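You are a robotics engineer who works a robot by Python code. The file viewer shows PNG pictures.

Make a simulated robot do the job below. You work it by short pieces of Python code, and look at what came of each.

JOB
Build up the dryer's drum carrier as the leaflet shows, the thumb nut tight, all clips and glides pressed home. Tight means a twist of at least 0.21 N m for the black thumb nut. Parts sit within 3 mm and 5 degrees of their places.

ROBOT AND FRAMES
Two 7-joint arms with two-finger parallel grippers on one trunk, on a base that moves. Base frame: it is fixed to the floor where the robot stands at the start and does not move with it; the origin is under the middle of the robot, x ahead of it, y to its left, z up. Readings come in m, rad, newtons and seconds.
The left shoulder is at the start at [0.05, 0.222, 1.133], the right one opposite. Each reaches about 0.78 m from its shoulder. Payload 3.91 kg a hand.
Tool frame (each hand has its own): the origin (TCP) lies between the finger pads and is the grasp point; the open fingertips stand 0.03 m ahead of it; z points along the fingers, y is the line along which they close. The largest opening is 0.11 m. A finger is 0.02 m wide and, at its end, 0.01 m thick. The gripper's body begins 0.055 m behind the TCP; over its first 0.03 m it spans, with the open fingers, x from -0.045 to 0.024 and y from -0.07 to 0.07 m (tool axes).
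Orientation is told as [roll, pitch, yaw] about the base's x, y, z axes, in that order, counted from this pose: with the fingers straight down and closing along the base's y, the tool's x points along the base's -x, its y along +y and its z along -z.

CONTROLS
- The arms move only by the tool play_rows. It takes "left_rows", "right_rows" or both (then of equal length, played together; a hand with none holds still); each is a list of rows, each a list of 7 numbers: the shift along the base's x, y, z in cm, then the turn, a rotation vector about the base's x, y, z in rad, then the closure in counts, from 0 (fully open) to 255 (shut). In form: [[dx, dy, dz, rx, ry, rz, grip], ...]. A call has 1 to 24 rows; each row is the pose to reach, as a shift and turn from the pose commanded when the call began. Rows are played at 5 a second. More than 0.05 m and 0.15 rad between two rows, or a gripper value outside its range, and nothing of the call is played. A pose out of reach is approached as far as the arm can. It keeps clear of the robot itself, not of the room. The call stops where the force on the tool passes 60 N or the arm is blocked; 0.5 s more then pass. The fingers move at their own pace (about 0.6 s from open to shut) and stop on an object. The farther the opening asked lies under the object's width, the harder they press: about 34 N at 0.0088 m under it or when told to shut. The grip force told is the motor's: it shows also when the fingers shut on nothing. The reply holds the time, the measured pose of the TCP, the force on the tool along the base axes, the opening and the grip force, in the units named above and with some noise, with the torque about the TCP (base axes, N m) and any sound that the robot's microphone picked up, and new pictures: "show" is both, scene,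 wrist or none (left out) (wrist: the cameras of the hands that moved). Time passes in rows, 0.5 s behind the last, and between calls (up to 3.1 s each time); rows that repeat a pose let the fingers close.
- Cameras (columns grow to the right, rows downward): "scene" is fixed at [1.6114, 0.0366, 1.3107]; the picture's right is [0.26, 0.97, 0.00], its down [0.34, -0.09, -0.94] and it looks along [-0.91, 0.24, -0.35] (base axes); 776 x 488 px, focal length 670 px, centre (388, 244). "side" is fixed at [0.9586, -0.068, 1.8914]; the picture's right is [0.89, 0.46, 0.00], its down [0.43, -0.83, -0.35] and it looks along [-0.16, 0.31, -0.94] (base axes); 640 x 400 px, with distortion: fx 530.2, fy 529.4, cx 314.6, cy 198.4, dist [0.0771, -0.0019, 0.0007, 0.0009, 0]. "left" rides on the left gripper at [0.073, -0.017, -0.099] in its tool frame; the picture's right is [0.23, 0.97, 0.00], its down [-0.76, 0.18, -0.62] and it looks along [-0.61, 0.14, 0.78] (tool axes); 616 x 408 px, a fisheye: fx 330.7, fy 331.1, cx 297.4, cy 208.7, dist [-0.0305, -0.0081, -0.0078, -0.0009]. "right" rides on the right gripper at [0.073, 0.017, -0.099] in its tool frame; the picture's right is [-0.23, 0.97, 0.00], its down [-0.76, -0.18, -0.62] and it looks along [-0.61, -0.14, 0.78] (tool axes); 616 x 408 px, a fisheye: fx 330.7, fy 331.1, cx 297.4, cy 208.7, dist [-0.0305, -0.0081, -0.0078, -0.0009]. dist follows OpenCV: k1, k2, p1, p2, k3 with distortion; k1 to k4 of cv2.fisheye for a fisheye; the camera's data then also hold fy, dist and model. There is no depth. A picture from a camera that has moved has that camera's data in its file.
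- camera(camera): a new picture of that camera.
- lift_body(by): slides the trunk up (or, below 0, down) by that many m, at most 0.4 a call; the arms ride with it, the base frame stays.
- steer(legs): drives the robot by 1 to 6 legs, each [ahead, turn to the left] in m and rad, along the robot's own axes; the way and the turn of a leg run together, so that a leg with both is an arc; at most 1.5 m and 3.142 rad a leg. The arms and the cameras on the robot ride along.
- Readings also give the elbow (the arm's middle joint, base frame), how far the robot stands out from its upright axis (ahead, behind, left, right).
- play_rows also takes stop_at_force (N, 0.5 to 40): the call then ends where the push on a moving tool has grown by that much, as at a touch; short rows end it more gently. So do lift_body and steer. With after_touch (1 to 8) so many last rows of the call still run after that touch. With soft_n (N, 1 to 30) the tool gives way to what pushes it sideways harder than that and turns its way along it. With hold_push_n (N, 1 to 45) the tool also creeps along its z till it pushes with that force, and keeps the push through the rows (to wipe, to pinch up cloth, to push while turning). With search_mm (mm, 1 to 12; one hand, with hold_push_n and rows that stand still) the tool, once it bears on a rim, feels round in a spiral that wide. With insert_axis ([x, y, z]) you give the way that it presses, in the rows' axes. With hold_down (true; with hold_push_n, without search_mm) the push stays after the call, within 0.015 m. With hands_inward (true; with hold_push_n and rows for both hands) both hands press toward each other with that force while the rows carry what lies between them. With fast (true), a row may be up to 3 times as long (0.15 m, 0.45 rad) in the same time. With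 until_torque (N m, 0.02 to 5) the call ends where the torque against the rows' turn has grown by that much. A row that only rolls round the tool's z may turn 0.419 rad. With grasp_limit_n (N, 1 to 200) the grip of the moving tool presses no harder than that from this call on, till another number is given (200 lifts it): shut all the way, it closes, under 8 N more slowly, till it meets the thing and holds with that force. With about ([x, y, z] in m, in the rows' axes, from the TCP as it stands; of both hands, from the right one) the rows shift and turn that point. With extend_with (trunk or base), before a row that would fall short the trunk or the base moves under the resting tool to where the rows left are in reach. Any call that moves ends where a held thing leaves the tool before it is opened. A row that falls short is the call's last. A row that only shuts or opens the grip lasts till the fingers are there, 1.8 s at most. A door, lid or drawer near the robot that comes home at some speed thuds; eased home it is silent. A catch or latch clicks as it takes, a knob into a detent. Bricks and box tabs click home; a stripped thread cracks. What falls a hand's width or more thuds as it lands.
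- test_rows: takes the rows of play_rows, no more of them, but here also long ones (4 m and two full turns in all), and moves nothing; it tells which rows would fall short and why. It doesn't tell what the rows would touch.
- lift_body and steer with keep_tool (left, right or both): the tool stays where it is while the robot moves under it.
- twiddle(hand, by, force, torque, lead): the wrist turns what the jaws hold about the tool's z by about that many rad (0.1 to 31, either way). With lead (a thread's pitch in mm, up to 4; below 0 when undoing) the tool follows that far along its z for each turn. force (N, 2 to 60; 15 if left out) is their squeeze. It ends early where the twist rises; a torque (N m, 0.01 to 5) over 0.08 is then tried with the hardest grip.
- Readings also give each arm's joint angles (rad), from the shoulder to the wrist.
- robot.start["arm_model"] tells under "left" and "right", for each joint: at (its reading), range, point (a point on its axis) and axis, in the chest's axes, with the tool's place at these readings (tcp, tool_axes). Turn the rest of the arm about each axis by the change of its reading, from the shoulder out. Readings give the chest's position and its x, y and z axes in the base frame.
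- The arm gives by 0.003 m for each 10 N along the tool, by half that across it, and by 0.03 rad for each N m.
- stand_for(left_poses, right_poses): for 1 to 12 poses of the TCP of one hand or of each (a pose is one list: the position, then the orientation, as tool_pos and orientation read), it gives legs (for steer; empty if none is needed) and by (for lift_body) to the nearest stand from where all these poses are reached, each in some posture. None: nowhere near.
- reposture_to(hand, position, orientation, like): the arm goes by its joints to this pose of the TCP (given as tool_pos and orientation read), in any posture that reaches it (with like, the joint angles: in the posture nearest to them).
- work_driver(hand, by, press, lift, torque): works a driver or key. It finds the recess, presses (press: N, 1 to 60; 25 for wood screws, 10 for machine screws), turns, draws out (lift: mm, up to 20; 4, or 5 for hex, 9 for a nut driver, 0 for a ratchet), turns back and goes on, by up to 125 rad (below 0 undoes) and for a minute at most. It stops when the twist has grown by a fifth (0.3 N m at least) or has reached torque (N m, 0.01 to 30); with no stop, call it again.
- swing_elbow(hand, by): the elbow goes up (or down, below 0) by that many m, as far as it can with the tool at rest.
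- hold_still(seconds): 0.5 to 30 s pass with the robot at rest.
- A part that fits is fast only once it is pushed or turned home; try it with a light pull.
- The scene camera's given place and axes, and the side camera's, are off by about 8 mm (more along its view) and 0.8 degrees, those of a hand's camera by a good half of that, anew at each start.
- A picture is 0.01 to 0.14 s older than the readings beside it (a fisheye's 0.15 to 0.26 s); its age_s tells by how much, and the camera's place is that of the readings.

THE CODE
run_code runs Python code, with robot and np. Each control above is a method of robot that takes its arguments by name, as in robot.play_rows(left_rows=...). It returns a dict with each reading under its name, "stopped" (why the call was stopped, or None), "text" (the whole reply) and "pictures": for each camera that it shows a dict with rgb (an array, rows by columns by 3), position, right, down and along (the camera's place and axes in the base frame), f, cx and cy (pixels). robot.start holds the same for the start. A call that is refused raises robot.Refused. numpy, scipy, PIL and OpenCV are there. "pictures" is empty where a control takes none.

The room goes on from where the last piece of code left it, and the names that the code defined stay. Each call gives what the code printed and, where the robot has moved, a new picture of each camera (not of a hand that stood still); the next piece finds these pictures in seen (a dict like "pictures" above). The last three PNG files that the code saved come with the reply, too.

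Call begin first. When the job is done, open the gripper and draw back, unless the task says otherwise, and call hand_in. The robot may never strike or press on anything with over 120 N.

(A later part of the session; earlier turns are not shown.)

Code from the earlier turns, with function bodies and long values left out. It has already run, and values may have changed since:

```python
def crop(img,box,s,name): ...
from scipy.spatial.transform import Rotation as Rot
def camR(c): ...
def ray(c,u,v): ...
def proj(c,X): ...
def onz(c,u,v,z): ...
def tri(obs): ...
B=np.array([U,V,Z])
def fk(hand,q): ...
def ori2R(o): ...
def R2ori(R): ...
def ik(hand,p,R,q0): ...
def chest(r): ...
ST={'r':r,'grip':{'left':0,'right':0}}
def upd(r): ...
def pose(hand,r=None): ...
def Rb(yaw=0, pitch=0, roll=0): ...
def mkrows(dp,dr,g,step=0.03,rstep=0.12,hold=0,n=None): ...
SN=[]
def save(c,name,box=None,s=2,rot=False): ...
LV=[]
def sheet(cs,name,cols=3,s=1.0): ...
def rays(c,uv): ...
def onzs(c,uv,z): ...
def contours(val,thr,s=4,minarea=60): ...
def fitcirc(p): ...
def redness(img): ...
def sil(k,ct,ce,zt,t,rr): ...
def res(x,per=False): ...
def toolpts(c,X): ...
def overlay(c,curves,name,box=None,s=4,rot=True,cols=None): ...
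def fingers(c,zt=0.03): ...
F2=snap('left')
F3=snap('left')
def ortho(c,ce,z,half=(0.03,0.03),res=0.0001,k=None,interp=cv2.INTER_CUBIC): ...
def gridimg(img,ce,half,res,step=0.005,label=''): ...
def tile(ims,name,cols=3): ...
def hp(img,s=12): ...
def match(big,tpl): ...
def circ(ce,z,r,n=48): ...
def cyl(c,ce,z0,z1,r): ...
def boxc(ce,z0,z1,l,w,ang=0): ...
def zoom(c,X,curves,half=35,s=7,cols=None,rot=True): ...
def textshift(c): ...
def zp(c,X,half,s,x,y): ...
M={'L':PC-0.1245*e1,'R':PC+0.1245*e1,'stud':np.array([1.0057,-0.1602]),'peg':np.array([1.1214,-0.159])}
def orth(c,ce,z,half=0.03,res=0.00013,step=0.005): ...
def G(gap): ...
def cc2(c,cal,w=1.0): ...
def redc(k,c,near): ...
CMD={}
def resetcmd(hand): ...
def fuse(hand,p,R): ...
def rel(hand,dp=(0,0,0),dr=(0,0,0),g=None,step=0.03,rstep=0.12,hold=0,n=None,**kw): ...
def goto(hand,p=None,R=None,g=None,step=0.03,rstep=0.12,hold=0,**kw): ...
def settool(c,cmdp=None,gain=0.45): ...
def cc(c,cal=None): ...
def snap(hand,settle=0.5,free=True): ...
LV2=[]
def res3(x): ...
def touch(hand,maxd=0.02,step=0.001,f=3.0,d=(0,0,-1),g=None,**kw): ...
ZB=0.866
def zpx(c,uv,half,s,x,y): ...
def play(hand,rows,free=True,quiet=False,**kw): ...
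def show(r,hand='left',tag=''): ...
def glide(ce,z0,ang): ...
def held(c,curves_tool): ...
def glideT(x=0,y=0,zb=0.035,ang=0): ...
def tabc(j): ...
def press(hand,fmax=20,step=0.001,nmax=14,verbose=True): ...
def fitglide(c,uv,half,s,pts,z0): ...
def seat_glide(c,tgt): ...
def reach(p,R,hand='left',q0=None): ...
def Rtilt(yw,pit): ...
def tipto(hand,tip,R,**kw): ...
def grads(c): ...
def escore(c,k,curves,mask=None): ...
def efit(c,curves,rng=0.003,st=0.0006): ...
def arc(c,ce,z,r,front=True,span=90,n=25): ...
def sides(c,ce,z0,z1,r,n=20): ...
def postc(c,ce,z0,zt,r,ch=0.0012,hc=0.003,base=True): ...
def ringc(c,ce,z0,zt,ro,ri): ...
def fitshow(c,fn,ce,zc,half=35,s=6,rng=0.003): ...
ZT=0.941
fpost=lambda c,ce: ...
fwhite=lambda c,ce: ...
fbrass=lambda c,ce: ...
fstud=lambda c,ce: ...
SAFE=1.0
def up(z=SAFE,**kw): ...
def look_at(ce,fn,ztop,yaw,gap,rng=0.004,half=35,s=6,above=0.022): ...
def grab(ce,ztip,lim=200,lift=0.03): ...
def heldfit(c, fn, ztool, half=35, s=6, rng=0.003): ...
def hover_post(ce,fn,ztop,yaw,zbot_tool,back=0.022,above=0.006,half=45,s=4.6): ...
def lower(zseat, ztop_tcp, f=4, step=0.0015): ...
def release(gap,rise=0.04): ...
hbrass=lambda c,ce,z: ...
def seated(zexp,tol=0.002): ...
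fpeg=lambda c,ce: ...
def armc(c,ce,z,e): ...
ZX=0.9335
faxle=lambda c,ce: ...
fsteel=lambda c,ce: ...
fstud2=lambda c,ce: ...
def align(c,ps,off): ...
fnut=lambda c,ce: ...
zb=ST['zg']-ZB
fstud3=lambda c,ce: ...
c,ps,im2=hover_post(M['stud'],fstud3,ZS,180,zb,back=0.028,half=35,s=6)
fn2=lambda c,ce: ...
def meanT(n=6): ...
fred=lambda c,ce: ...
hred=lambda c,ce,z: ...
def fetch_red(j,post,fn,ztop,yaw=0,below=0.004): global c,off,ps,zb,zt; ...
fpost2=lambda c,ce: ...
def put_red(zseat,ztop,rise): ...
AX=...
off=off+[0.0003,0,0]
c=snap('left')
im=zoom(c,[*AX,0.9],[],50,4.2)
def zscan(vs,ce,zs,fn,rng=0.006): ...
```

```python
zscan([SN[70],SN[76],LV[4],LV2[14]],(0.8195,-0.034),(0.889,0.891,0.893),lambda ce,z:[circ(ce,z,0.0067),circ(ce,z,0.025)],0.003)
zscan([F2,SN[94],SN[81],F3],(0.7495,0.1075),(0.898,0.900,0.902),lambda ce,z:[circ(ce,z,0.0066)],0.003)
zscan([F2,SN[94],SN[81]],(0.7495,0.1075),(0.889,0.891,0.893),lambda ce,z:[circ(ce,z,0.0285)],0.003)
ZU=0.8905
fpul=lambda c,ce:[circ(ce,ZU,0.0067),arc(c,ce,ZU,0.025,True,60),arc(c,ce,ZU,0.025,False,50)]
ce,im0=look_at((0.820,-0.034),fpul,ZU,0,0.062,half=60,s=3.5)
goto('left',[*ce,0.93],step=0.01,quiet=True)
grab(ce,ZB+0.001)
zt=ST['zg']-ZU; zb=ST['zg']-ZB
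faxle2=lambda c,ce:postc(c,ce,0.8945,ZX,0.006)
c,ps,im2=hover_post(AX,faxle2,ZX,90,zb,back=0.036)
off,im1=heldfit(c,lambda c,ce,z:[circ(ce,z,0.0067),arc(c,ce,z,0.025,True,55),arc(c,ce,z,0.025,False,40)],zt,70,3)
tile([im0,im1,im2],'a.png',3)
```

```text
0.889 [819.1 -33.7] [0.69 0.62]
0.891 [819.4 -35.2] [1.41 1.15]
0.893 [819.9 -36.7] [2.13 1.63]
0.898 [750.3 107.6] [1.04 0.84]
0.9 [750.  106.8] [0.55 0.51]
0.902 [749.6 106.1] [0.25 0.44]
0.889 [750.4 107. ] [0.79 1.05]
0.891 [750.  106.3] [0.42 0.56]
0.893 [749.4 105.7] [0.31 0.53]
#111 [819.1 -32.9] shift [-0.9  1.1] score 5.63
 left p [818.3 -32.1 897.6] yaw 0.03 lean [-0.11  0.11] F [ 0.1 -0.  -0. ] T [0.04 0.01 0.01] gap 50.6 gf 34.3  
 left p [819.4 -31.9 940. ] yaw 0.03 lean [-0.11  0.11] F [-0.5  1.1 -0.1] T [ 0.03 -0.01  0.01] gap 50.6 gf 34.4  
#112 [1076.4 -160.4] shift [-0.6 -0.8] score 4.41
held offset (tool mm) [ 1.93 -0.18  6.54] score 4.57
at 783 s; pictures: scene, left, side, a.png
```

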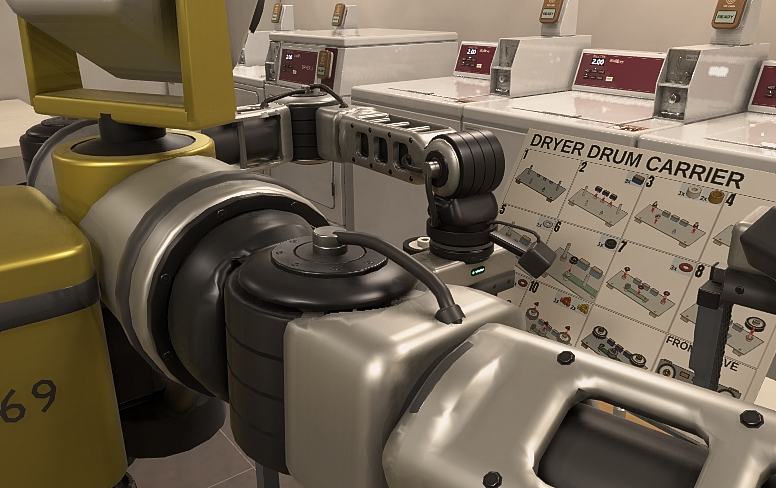

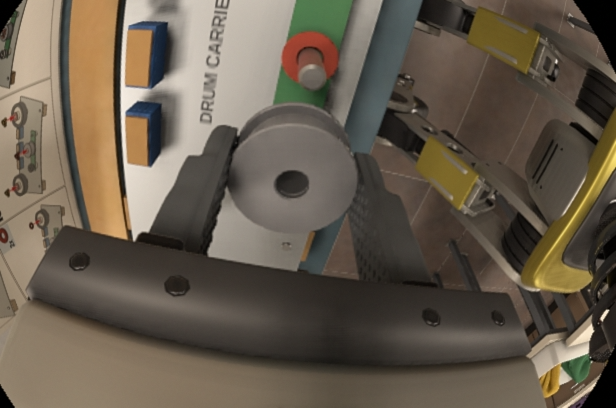

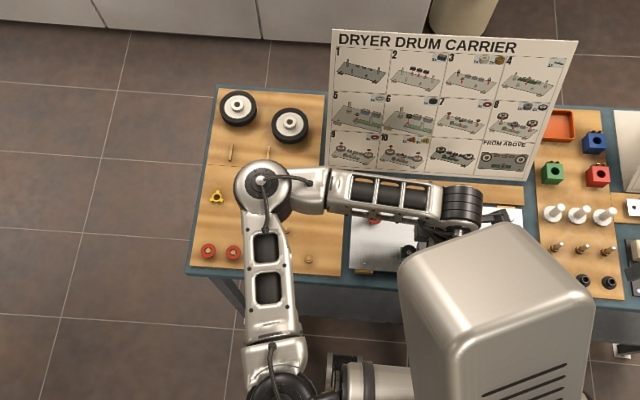

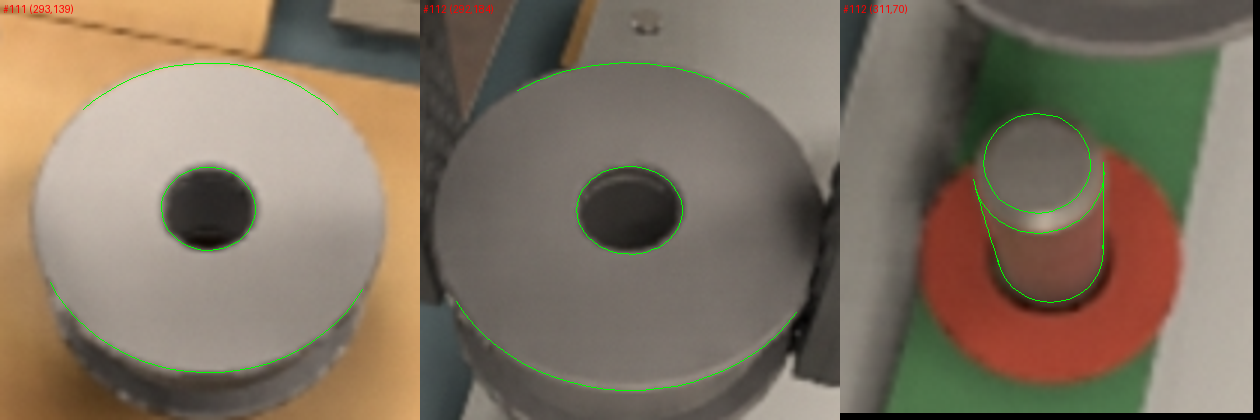

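```python
zscan([SN[70],SN[76],LV[4],LV2[14],SN[111]],(0.8190,-0.033),(0.886,0.887,0.888,0.889),lambda ce,z:[circ(ce,z,0.0068),circ(ce,z,0.0255)],0.003)
ims=[]
for ZU in (0.887,0.888):
    zt=ST['zg']-ZU
    off,im1=heldfit(c,lambda c,ce,z:[circ(ce,z,0.0068),arc(c,ce,z,0.0256,True,55),arc(c,ce,z,0.0256,False,40)],zt,80,3)
    X=toolpts(c,off)[0]; ims.append(zoom(c,X+[0,0,-0.008],[circ(X[:2],X[2],0.0256),arc(c,X[:2],X[2]-(ZU-ZB),0.0256,True,70)],75,4.5))
tile(ims,'a.png',2)
```

```text
0.886 [818.5 -31.3] [0.93 0.6 ]
0.887 [818.7 -32. ] [0.64 0.61]
0.888 [818.9 -32.7] [0.51 0.7 ]
0.889 [819.1 -33.3] [0.57 0.89]
held offset (tool mm) [-0.26  0.13 10.04] score 4.27
held offset (tool mm) [0.3  0.17 9.04] score 4.61
at 783 s; pictures: a.png
```

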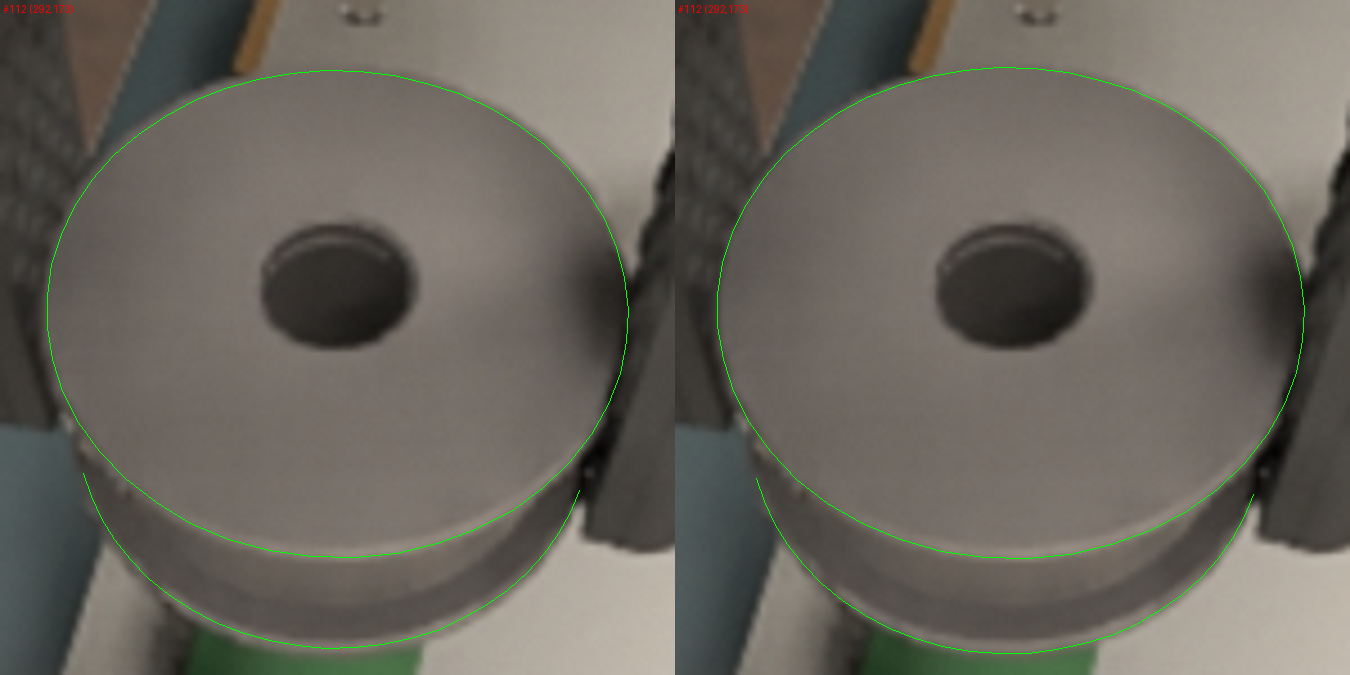

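```python
align(c,ps,off)
r=lower(0.8943+zb,ZX+zb,f=4)
if seated(0.8943+zb,0.0025):
    release(0.064,0.055)
    c=snap('left'); im=zoom(c,[*AX,0.915],[],70,4)
    up(); goto('left',[0.75,-0.05,SAFE],Rb(170),quiet=True); goto('left',[0.72,0.02,SAFE],Rb(255),quiet=True)
    ZH=0.902; ZD=0.892
    fwh=lambda c,ce:[circ(ce,ZH,0.0066),circ(ce,ZD,0.0285)]
    ce,im0=look_at((0.7496,0.106),fwh,ZH,255,0.092,half=85,s=5,above=0.015)
    tile([im,im0],'a.png',2)
```

```text
left p [1076.2 -159.7  957.1] yaw 89.94 lean [0.   0.23] F [ 0.6 -0.4 -0.4] T [ 0.01 -0.    0.  ] gap 50.6 gf 34.1  
 left p [1076.2 -159.9  929.6] yaw 89.94 lean [0.   0.23] F [ 0.4 -0.8 -0.4] T [ 0.01 -0.    0.  ] gap 50.6 gf 34.0  
 left p [1077.1 -160.   928.4] yaw 89.94 lean [0.   0.23] F [-0.4 -0.1  1.1] T [-0.    0.02  0.  ] gap 50.6 gf 34.8 STOP stopped in row 8 (left hand): the force on the tool changed by as much as was asked; the commanded pose now lies on the row's line, as far along as the tool got 
z 928.4 expected 925.3
at 793 s; pictures: scene, left, side
```

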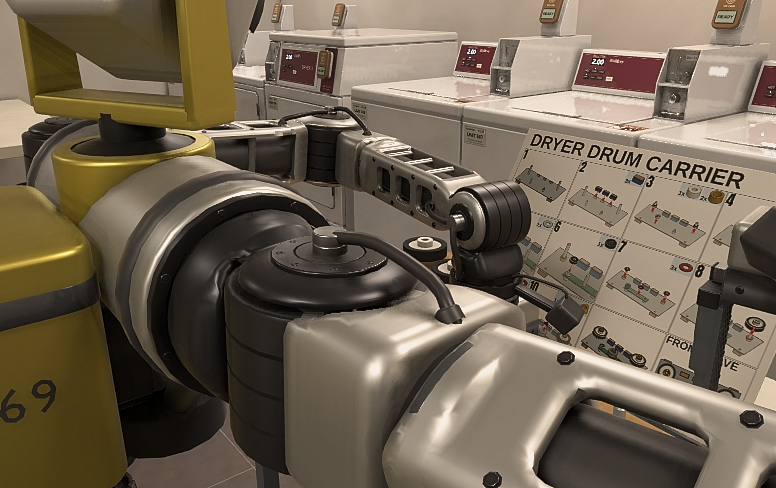

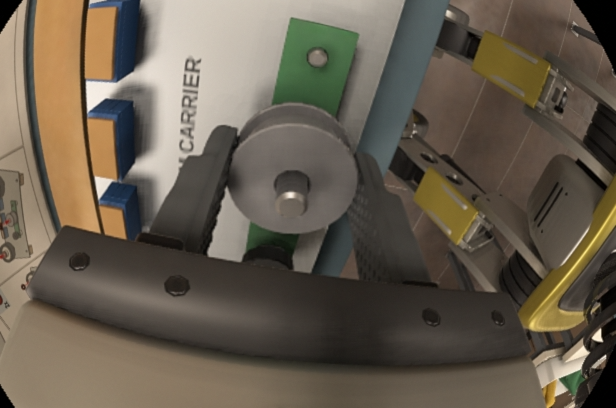

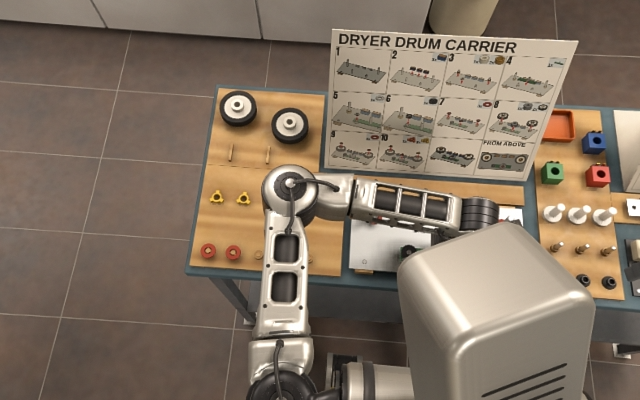

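```python
c=snap('left',free=False); print(c['meas'],B@c['position'])
rel('left',(0,0,0.004),n=3,free=False)
c=snap('left',free=False); print(c['meas'])
r=touch('left',0.010,step=0.0005,f=6)
c=snap('left',free=False); print(c['meas'],'expected',0.8943+zb)
```

```text
[ 1.0771 -0.1598  0.9275] [ 1.1501 -0.1431  1.0251]
 left p [1077.3 -160.9  932.7] yaw 89.94 lean [0.   0.11] F [-0.1 -0.7 -0.4] T [ 0.05 -0.   -0.03] gap 50.6 gf 34.2  
[ 1.077 -0.16   0.932]
 left p [1076.8 -160.7  927.3] yaw 89.94 lean [0.   0.23] F [-0.3  0.7  0.4] T [0.   0.   0.02] gap 50.6 gf 33.7 STOP stopped in row 15 (left hand): the force on the tool changed by as much as was asked; the commanded pose now lies on the row's line, as far along as the tool go 
[ 1.0765 -0.16    0.9275] expected 0.9253416666666667
at 799 s; pictures: scene, side
```

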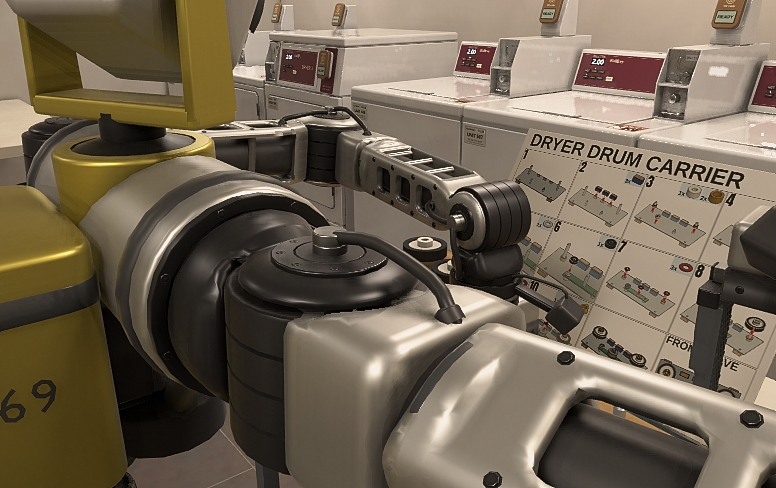

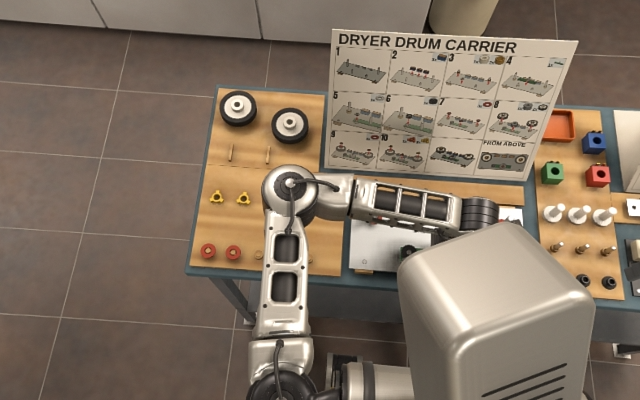

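```python
cB=c
rel('left',g=G(0.064),hold=2,quiet=True,grasp_limit_n=200,free=False)
cA=snap('left',free=False)
rel('left',(0,0,0.055),step=0.01,quiet=True)
tile([zoom(c_,toolpts(c_,[0,0,0.015]),[],70,4) for c_ in (cB,cA)],'b.png',2)
up(); goto('left',[0.75,-0.05,SAFE],Rb(170),quiet=True); goto('left',[0.72,0.02,SAFE],Rb(255),quiet=True)
ZH=0.902; ZD=0.892
fwh=lambda c,ce:[circ(ce,ZH,0.0066),circ(ce,ZD,0.0285)]
ce,im0=look_at((0.7496,0.106),fwh,ZH,255,0.092,half=85,s=5,above=0.015)
im0.save('a.png')
```

```text
#117 [750.  106.5] shift [0.4 0.5] score 7.76
at 811 s; pictures: scene, left, side, b.png, a.png
```

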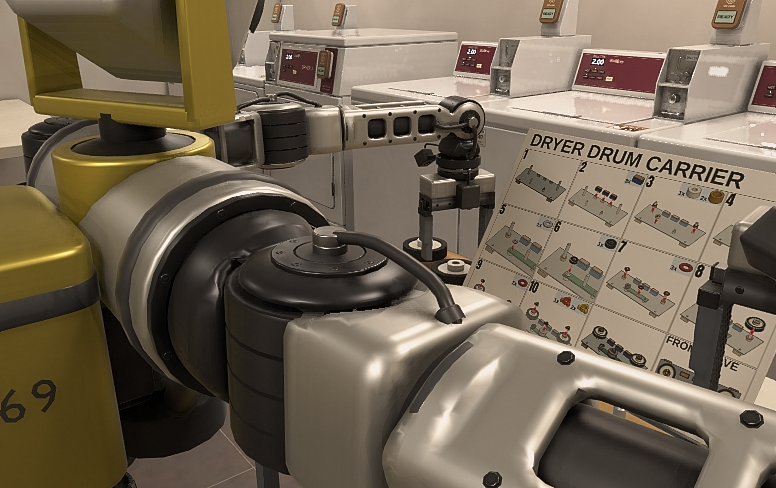

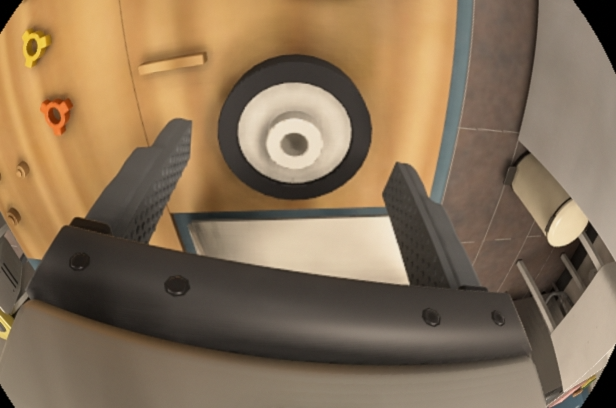

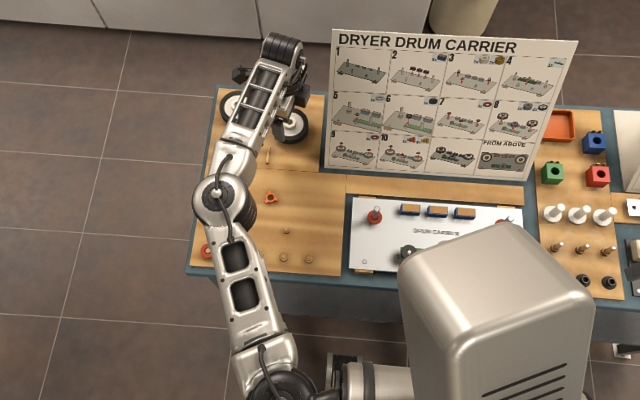

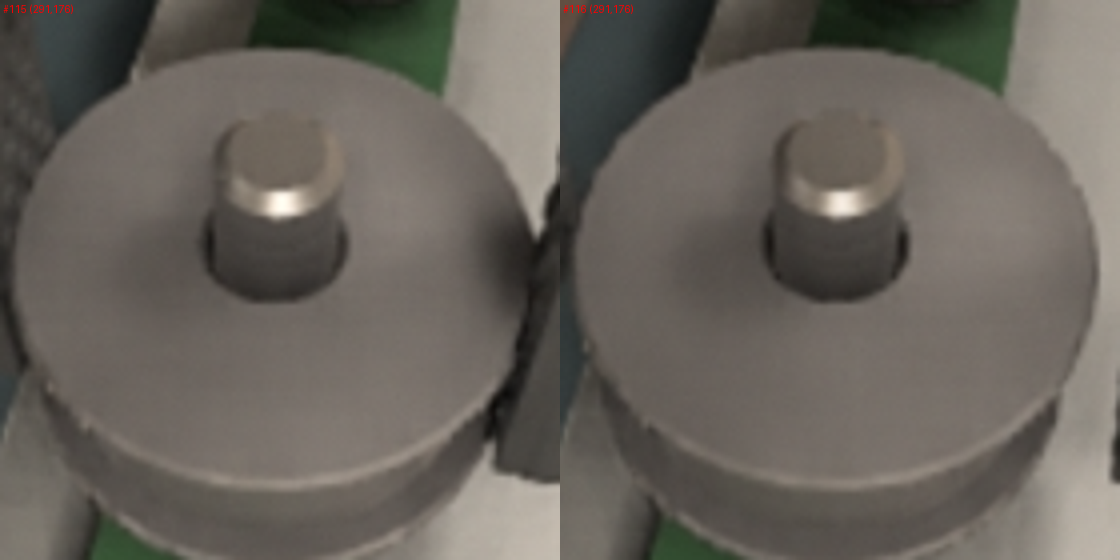

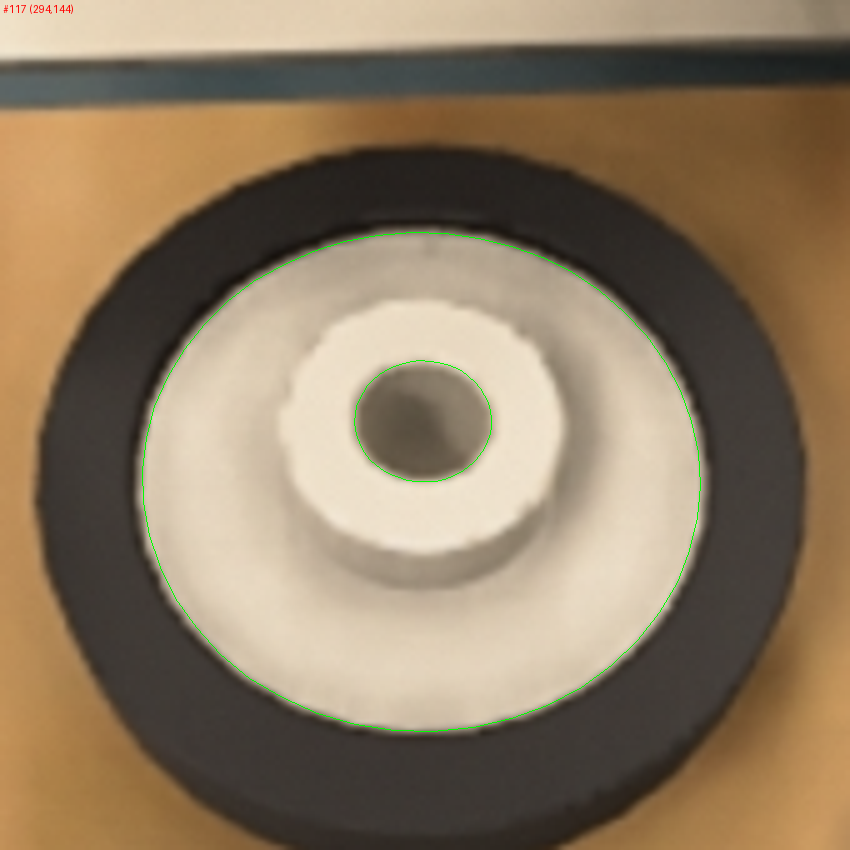

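```python
def hwh(c,ce,z): return [circ(ce,z,0.0066),arc(c,ce,z-(ZH-ZD),0.0287,True,70),arc(c,ce,z-(ZH-ZD),0.0287,False,40)]
fpost3=lambda c,ce:postc(c,ce,0.891,ZT,0.006)
goto('left',[*ce,0.93],step=0.01,quiet=True)
grab(ce,0.871)
zt=ST['zg']-ZH; zb=ST['zg']-ZB
up(); goto('left',[0.74,-0.05,SAFE],Rb(225),quiet=True); goto('left',[0.85,-0.10,1.01],Rb(140),quiet=True); goto('left',[1.0,-0.10,1.01],Rb(90),quiet=True)
c,ps,im2=hover_post(M['R'],fpost3,ZT,90,zb,back=0.046)
off,im1=heldfit(c,hwh,zt,75,4)
tile([im1,im2],'a.png',3)
```

```text
left p [751.7 108.  901.4] yaw -105.05 lean [ 0.05 -0.25] F [-0.1  0.1  0. ] T [-0.03  0.01 -0.02] gap 77.9 gf 34.1  
 left p [750.4 107.7 943.2] yaw -104.94 lean [ 0.05 -0.25] F [ 0.5 -0.1 -1.2] T [ 0.02  0.02 -0.01] gap 77.9 gf 34.1  
#118 [1189.1  -87.8] shift [ 0.1 -1.2] score 4.29
held offset (tool mm) [ 1.34 -0.01 -0.96] score 7.95
at 829 s; pictures: scene, left, side, a.png
```

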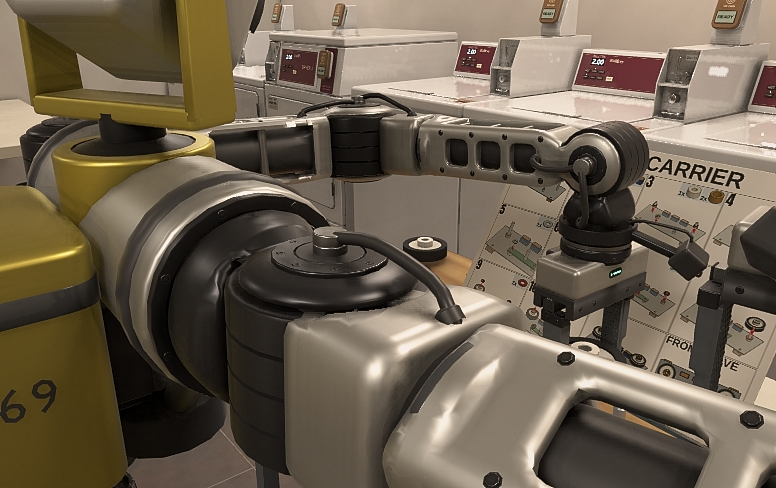

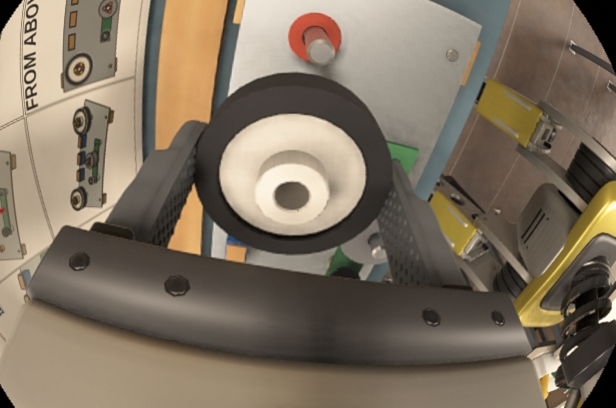

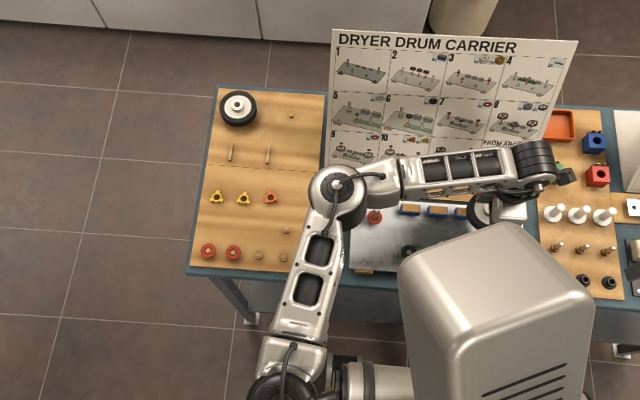

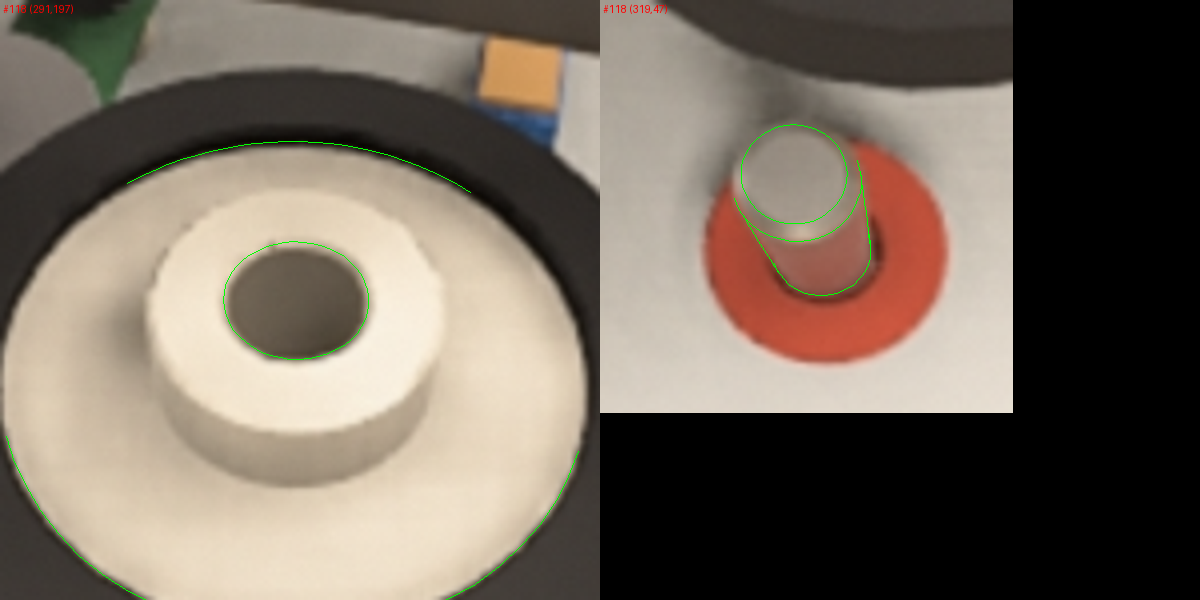

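```python
align(c,ps,[0.0009,0,zt])
r=lower(0.891+zb-0.008,ZT+zb-0.006,f=4)
print('hub top z',CMD['left']['p'][2]-zt,'underside if seated',CMD['left']['p'][2]-0.891)
c=snap('left',free=False); print(c['meas']); zoom(c,toolpts(c,[0,0,0.0]),[],90,4).save('a.png')
```

```text
left p [1188.6  -88.5  973.8] yaw 90.17 lean [0.23 0.06] F [-0.1 -0.4 -0.8] T [ 0.03 -0.01 -0.03] gap 77.9 gf 33.2 STOP stopped in row 13 (left hand): the force on the tool changed by as much as was asked; the commanded pose now lies on the row's line, as far along as the tool go 
hub top z 0.9747692307692307 underside if seated 0.08279999999999998
[ 1.1887 -0.0879  0.9742]
at 833 s; pictures: scene, left, side, a.png
```

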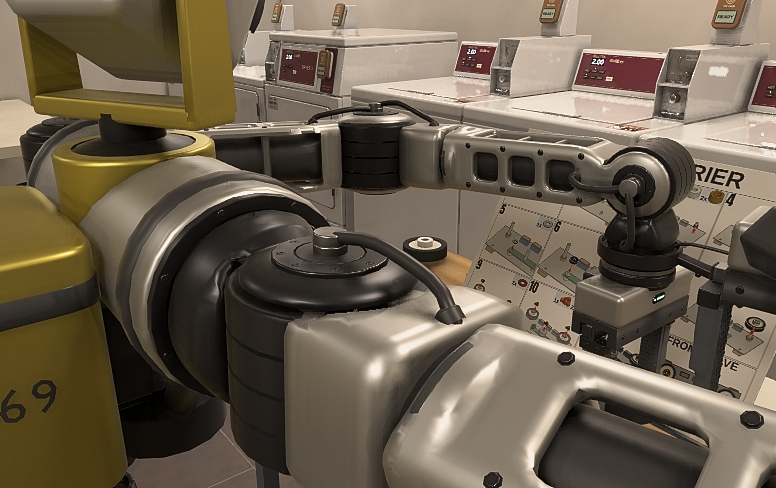

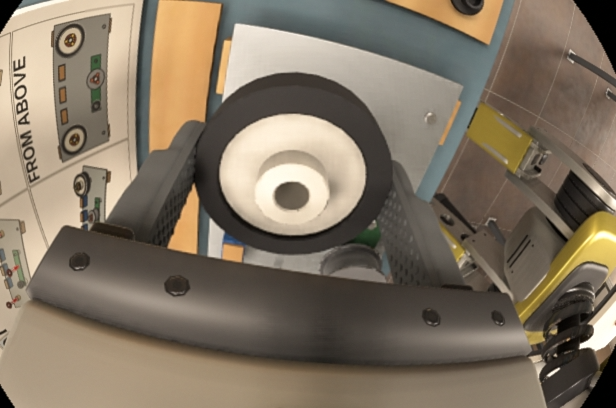

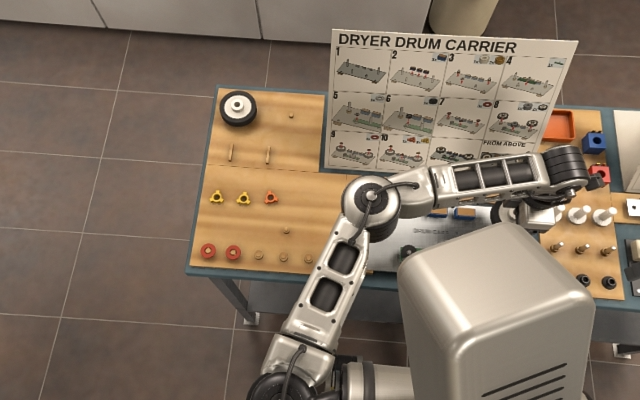

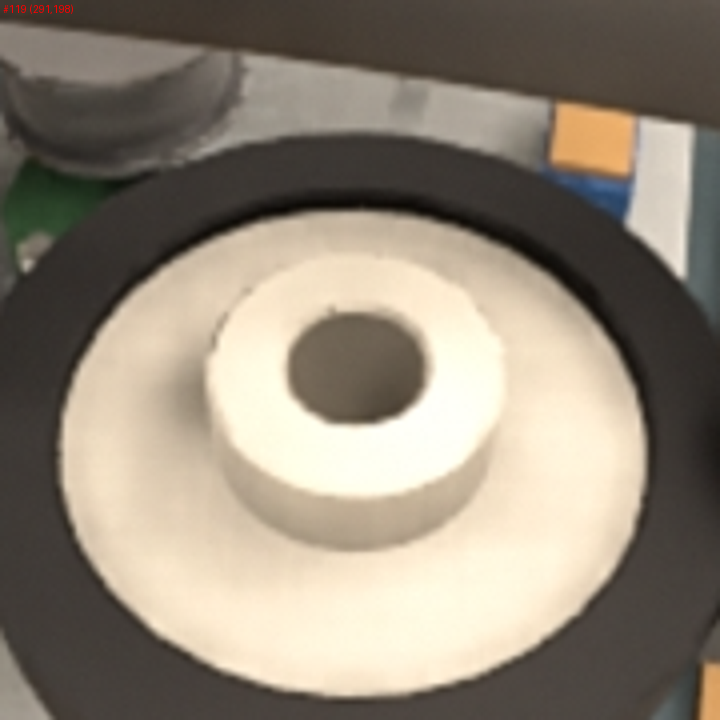

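```python
lg=press('left',5,step=0.001,nmax=5); show(ST['r'])
```

```text
cmdz 972.8 z 973.8 F [ 2.1  1.7 -0.2]  gap 0.0779
  cmdz 971.8 z 973.3 F [1.  2.2 0.9]  gap 0.0779
  cmdz 970.8 z 973.1 F [1.6 1.7 0.9]  gap 0.0779
  cmdz 969.8 z 970.7 F [2.  2.1 0.7]  gap 0.0779
  cmdz 968.8 z 970.4 F [2.  2.3 0.7]  gap 0.0779
 left p [1189.5  -87.6  970.4] yaw 90.17 lean [0.29 0.23] F [2.  2.3 0.7] T [ 0.11 -0.02 -0.01] gap 77.9 gf 34.0
at 837 s; pictures: scene, left, side
```

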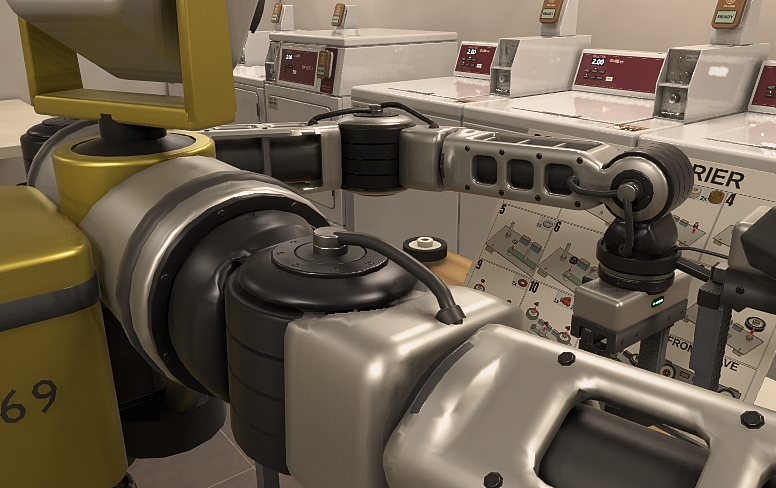

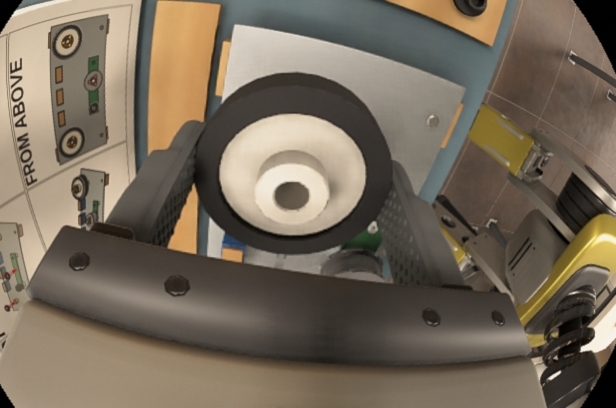

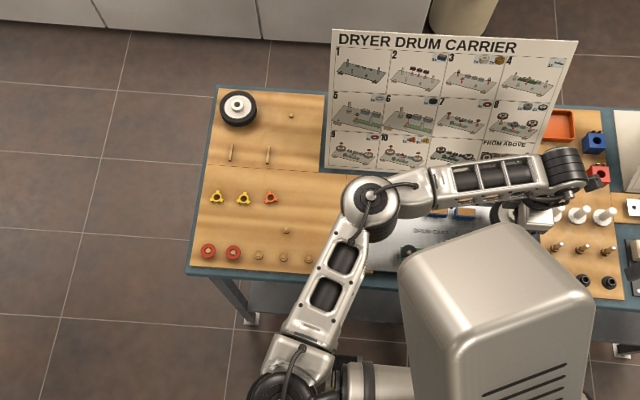

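```python
def soft_down(zmin,step=0.003,fz=4.5,F0=None,verbose=True):
    F=np.zeros(3) if F0 is None else np.array(F0)
    for i in range(40):
        z=CMD['left']['p'][2]; st=step if z-zmin>0.011 else 0.001
        if z-st<zmin-1e-6: break
        lat=np.where(np.abs(F[:2])>0.7,np.clip(F[:2]*0.00022,-0.0007,0.0007),0)
        r=rel('left',[*lat,-st],n=2,hold=2,free=False,quiet=True)
        F=B@np.array(r['left_mean force'])
        if verbose: print('  cmd',(CMD['left']['p']*1e3).round(1),'z %.1f'%(pose('left')[0][2]*1e3),F.round(1),r.get('heard',''))
        if F[2]>fz or r['stopped']: break
    return F
F=soft_down(0.891+zb-0.006,F0=[2,2.3,0]); print('expected',0.891+zb)
```

```text
cmd [1189.3  -87.7  965.8] z 967.9 [ 0.2  0.6 -1. ] 
  cmd [1189.3  -87.7  962.8] z 965.2 [ 0.4 -0.3 -0.8] 
  cmd [1189.3  -87.7  959.8] z 961.7 [ 0.1 -0.1 -0.6] 
  cmd [1189.3  -87.7  956.8] z 957.1 [-0.  -0.2 -0.8] 
  cmd [1189.3  -87.7  953.8] z 953.6 [ 0.1 -0.1 -1.4] 
  cmd [1189.3  -87.7  950.8] z 952.7 [ 0.3 -0.2 -1.3] 
  cmd [1189.3  -87.7  947.8] z 949.1 [-0.2 -0.3 -1.1] 
  cmd [1189.3  -87.7  944.8] z 945.9 [ 0.3  0.3 -1. ] 
  cmd [1189.3  -87.7  941.8] z 943.2 [-0.  -0.  -1.3] 
  cmd [1189.3  -87.7  938.8] z 940.8 [ 0.1 -0.2 -1.4] 
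  cmd [1189.3  -87.7  935.8] z 937.4 [ 0.1 -0.  -1.2] 
  cmd [1189.3  -87.7  932.8] z 933.9 [ 0.4  0.1 -1.6] 
  cmd [1189.3  -87.7  929.8] z 931.3 [-0.1 -0.3 -1.3] 
  cmd [1189.3  -87.7  928.8] z 929.8 [ 0.3  0.2 -0.7] 
  cmd [1189.3  -87.7  927.8] z 928.8 [-0.  -0.  -1.2] 
  cmd [1189.3  -87.7  926.8] z 928.1 [-0.3 -0.2 -0.9] 
  cmd [1189.3  -87.7  925.8] z 928.5 [-0.6  0.2  2.6] 
  cmd [1189.3  -87.7  924.8] z 928.5 [-0.5  0.4  4.6] 
expected 0.9260307692307693
at 853 s; pictures: scene, left, side
```

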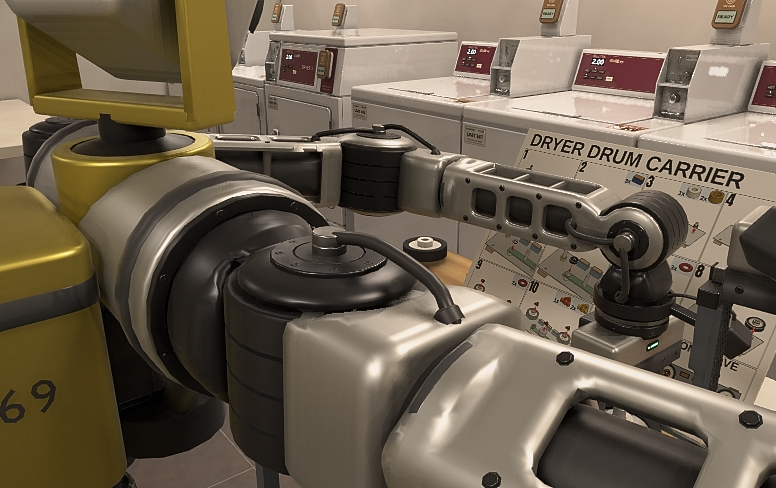

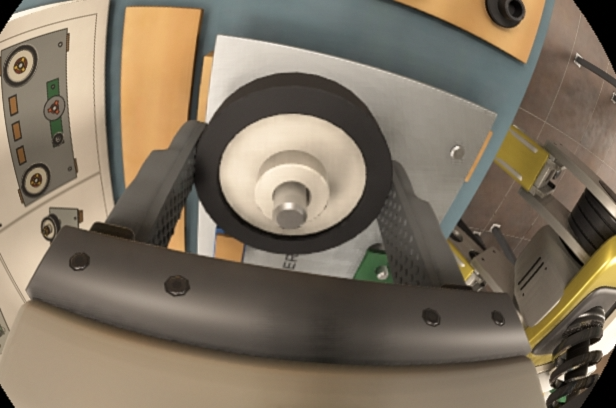

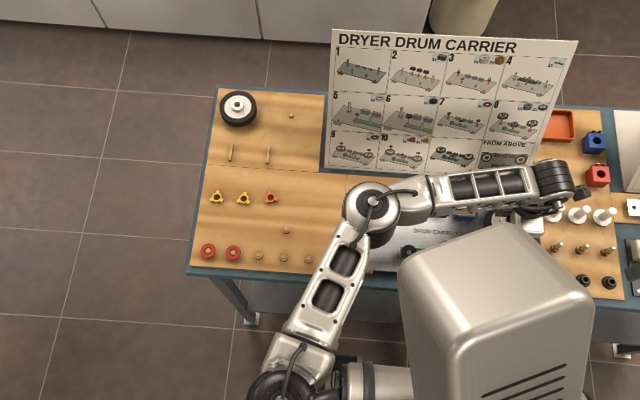

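```python
rel('left',(0,0,0.0022),n=2,free=False,quiet=True)
release(0.092,0.06); resetcmd('left')
up(1.01); goto('left',[0.95,-0.1,1.01],quiet=True); goto('left',[0.72,-0.03,1.01],Rb(180),quiet=True)
RW=Rtilt(197,13)
w1=np.array([0.6335,0.1385])
tipto('left',[0.66,0.08,0.97],RW,quiet=True)
tipto('left',[*w1,0.95],RW,step=0.02,quiet=True)
tipto('left',[*(w1+[-0.001,0.003]),0.915],RW,step=0.01)
c=snap('left'); ce,im0=fitshow(c,fwh,w1,ZH,85,5,0.004); im0.save('a.png'); print(c['q'])
```

```text
left p [634.  133.7 944.3] yaw -163.19 lean [-3.76 12.27] F [-0.7  0.4  0.3] T [-0.01 -0.01  0.02] gap 92.2 gf 0.0  
#120 [633.8 140.5] shift [0.3 2. ] score 7.63
[ 1.466  0.611 -1.395  0.651 -1.791  1.361  0.335]
at 867 s; pictures: scene, left, side, a.png
```

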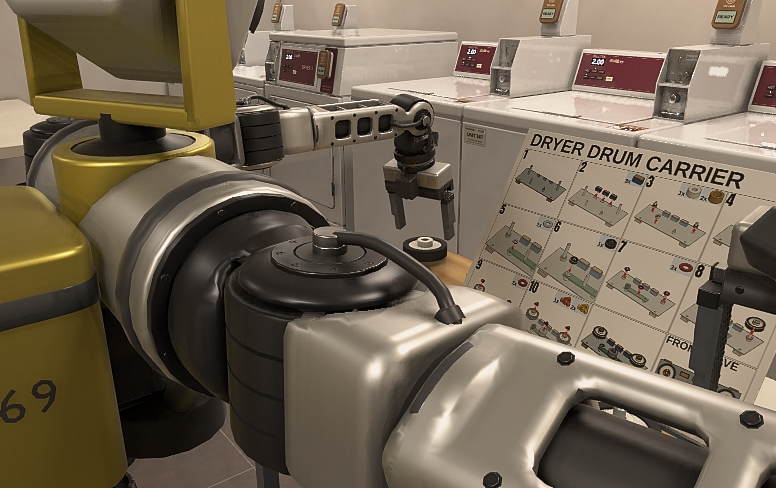

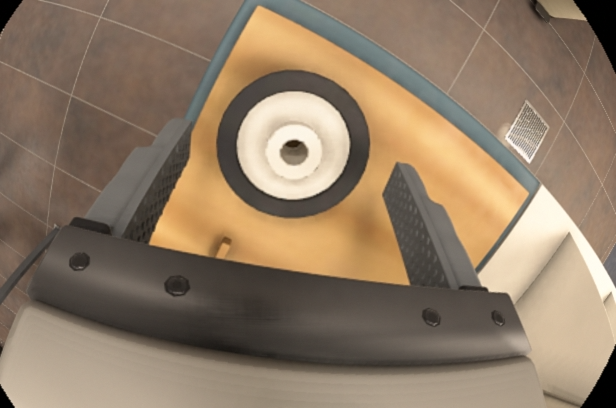

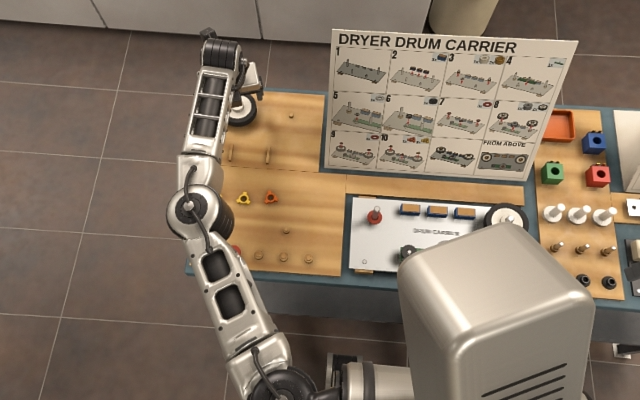

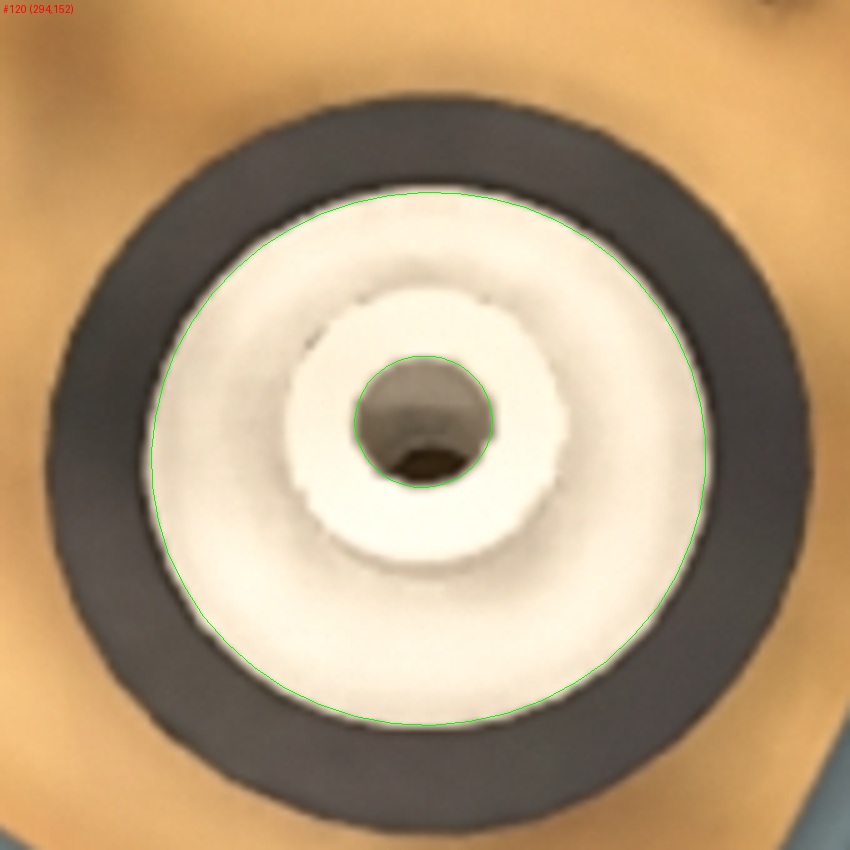

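```python
ce=ce-c['tp'][:2]+c['cmd'][:2]
ld=RW[:2,2]/np.linalg.norm(RW[:2,2])
tip=np.r_[ce+0.0025*ld,0.872]
tipto('left',tip+[0,0,0.03],RW,step=0.01,quiet=True)
r=tipto('left',tip,RW,step=0.003,stop_at_force=4)
assert not r['stopped']
rel('left',g=255,hold=5)
pg=CMD['left']['p'].copy(); Rg=pose('left')[1]
hubT=Rg.T@(np.r_[ce,ZH]-pg); print(hubT)
rel('left',(0,0,0.015),step=0.003); rel('left',(0,0,0.06),step=0.015,quiet=True)
Rz=lambda a:Rot.from_euler('z',a,degrees=True).as_matrix()
goto('left',[0.70,0.0,1.01],RW,quiet=True)
RP=Rz(-107)@RW
goto('left',[0.82,-0.09,1.01],RP,quiet=True)
zb=pg[2]-ZB
hp_=np.r_[M['L']-[0.048,0],0]-RP@hubT
goto('left',[*hp_[:2],1.01],quiet=True); goto('left',[*hp_[:2],ZT+zb+0.007],step=0.015)
c=snap('left')
ps,im2=fitshow(c,fpost3,M['L'],0.925,45,5,0.0025)
X=toolpts(c,hubT)[0]
hw,im1=fitshow(c,lambda c,ce:[circ(ce,X[2],0.0066),arc(c,ce,X[2]-0.01,0.0289,True,70),arc(c,ce,X[2]-0.01,0.0289,False,40)],X[:2],X[2],85,3.5)
tile([im1,im2],'a.png',2)
```

```text
left p [634.3 137.6 902.2] yaw -163.08 lean [-3.79 12.27] F [-0.6  0.3 -0.7] T [ 0.03 -0.01  0.  ] gap 92.2 gf 0.2  
 left p [634.3 137.5 902.2] yaw -163.08 lean [-3.79 12.27] F [-0.2 -0.1  0.1] T [-0.03 -0.01 -0.02] gap 78.9 gf 34.1  
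[0.0042 0.0001 0.0003]
 left p [636.3 136.9 916.5] yaw -163.08 lean [-3.79 12.27] F [-1.   0.4 -1.1] T [-0.01  0.01  0.03] gap 78.9 gf 33.7  
 left p [888.3 -88.1 984.3] yaw 89.78 lean [13.17 -0.21] F [-0.5  0.9 -1. ] T [-0.01  0.    0.  ] gap 78.9 gf 33.9  
#121 [940.  -88.8] shift [0.7 0.1] score 5.25
#121 [891.5 -88.5] shift [ 0.2 -0. ] score 8.30
at 882 s; pictures: scene, left, side, a.png
```

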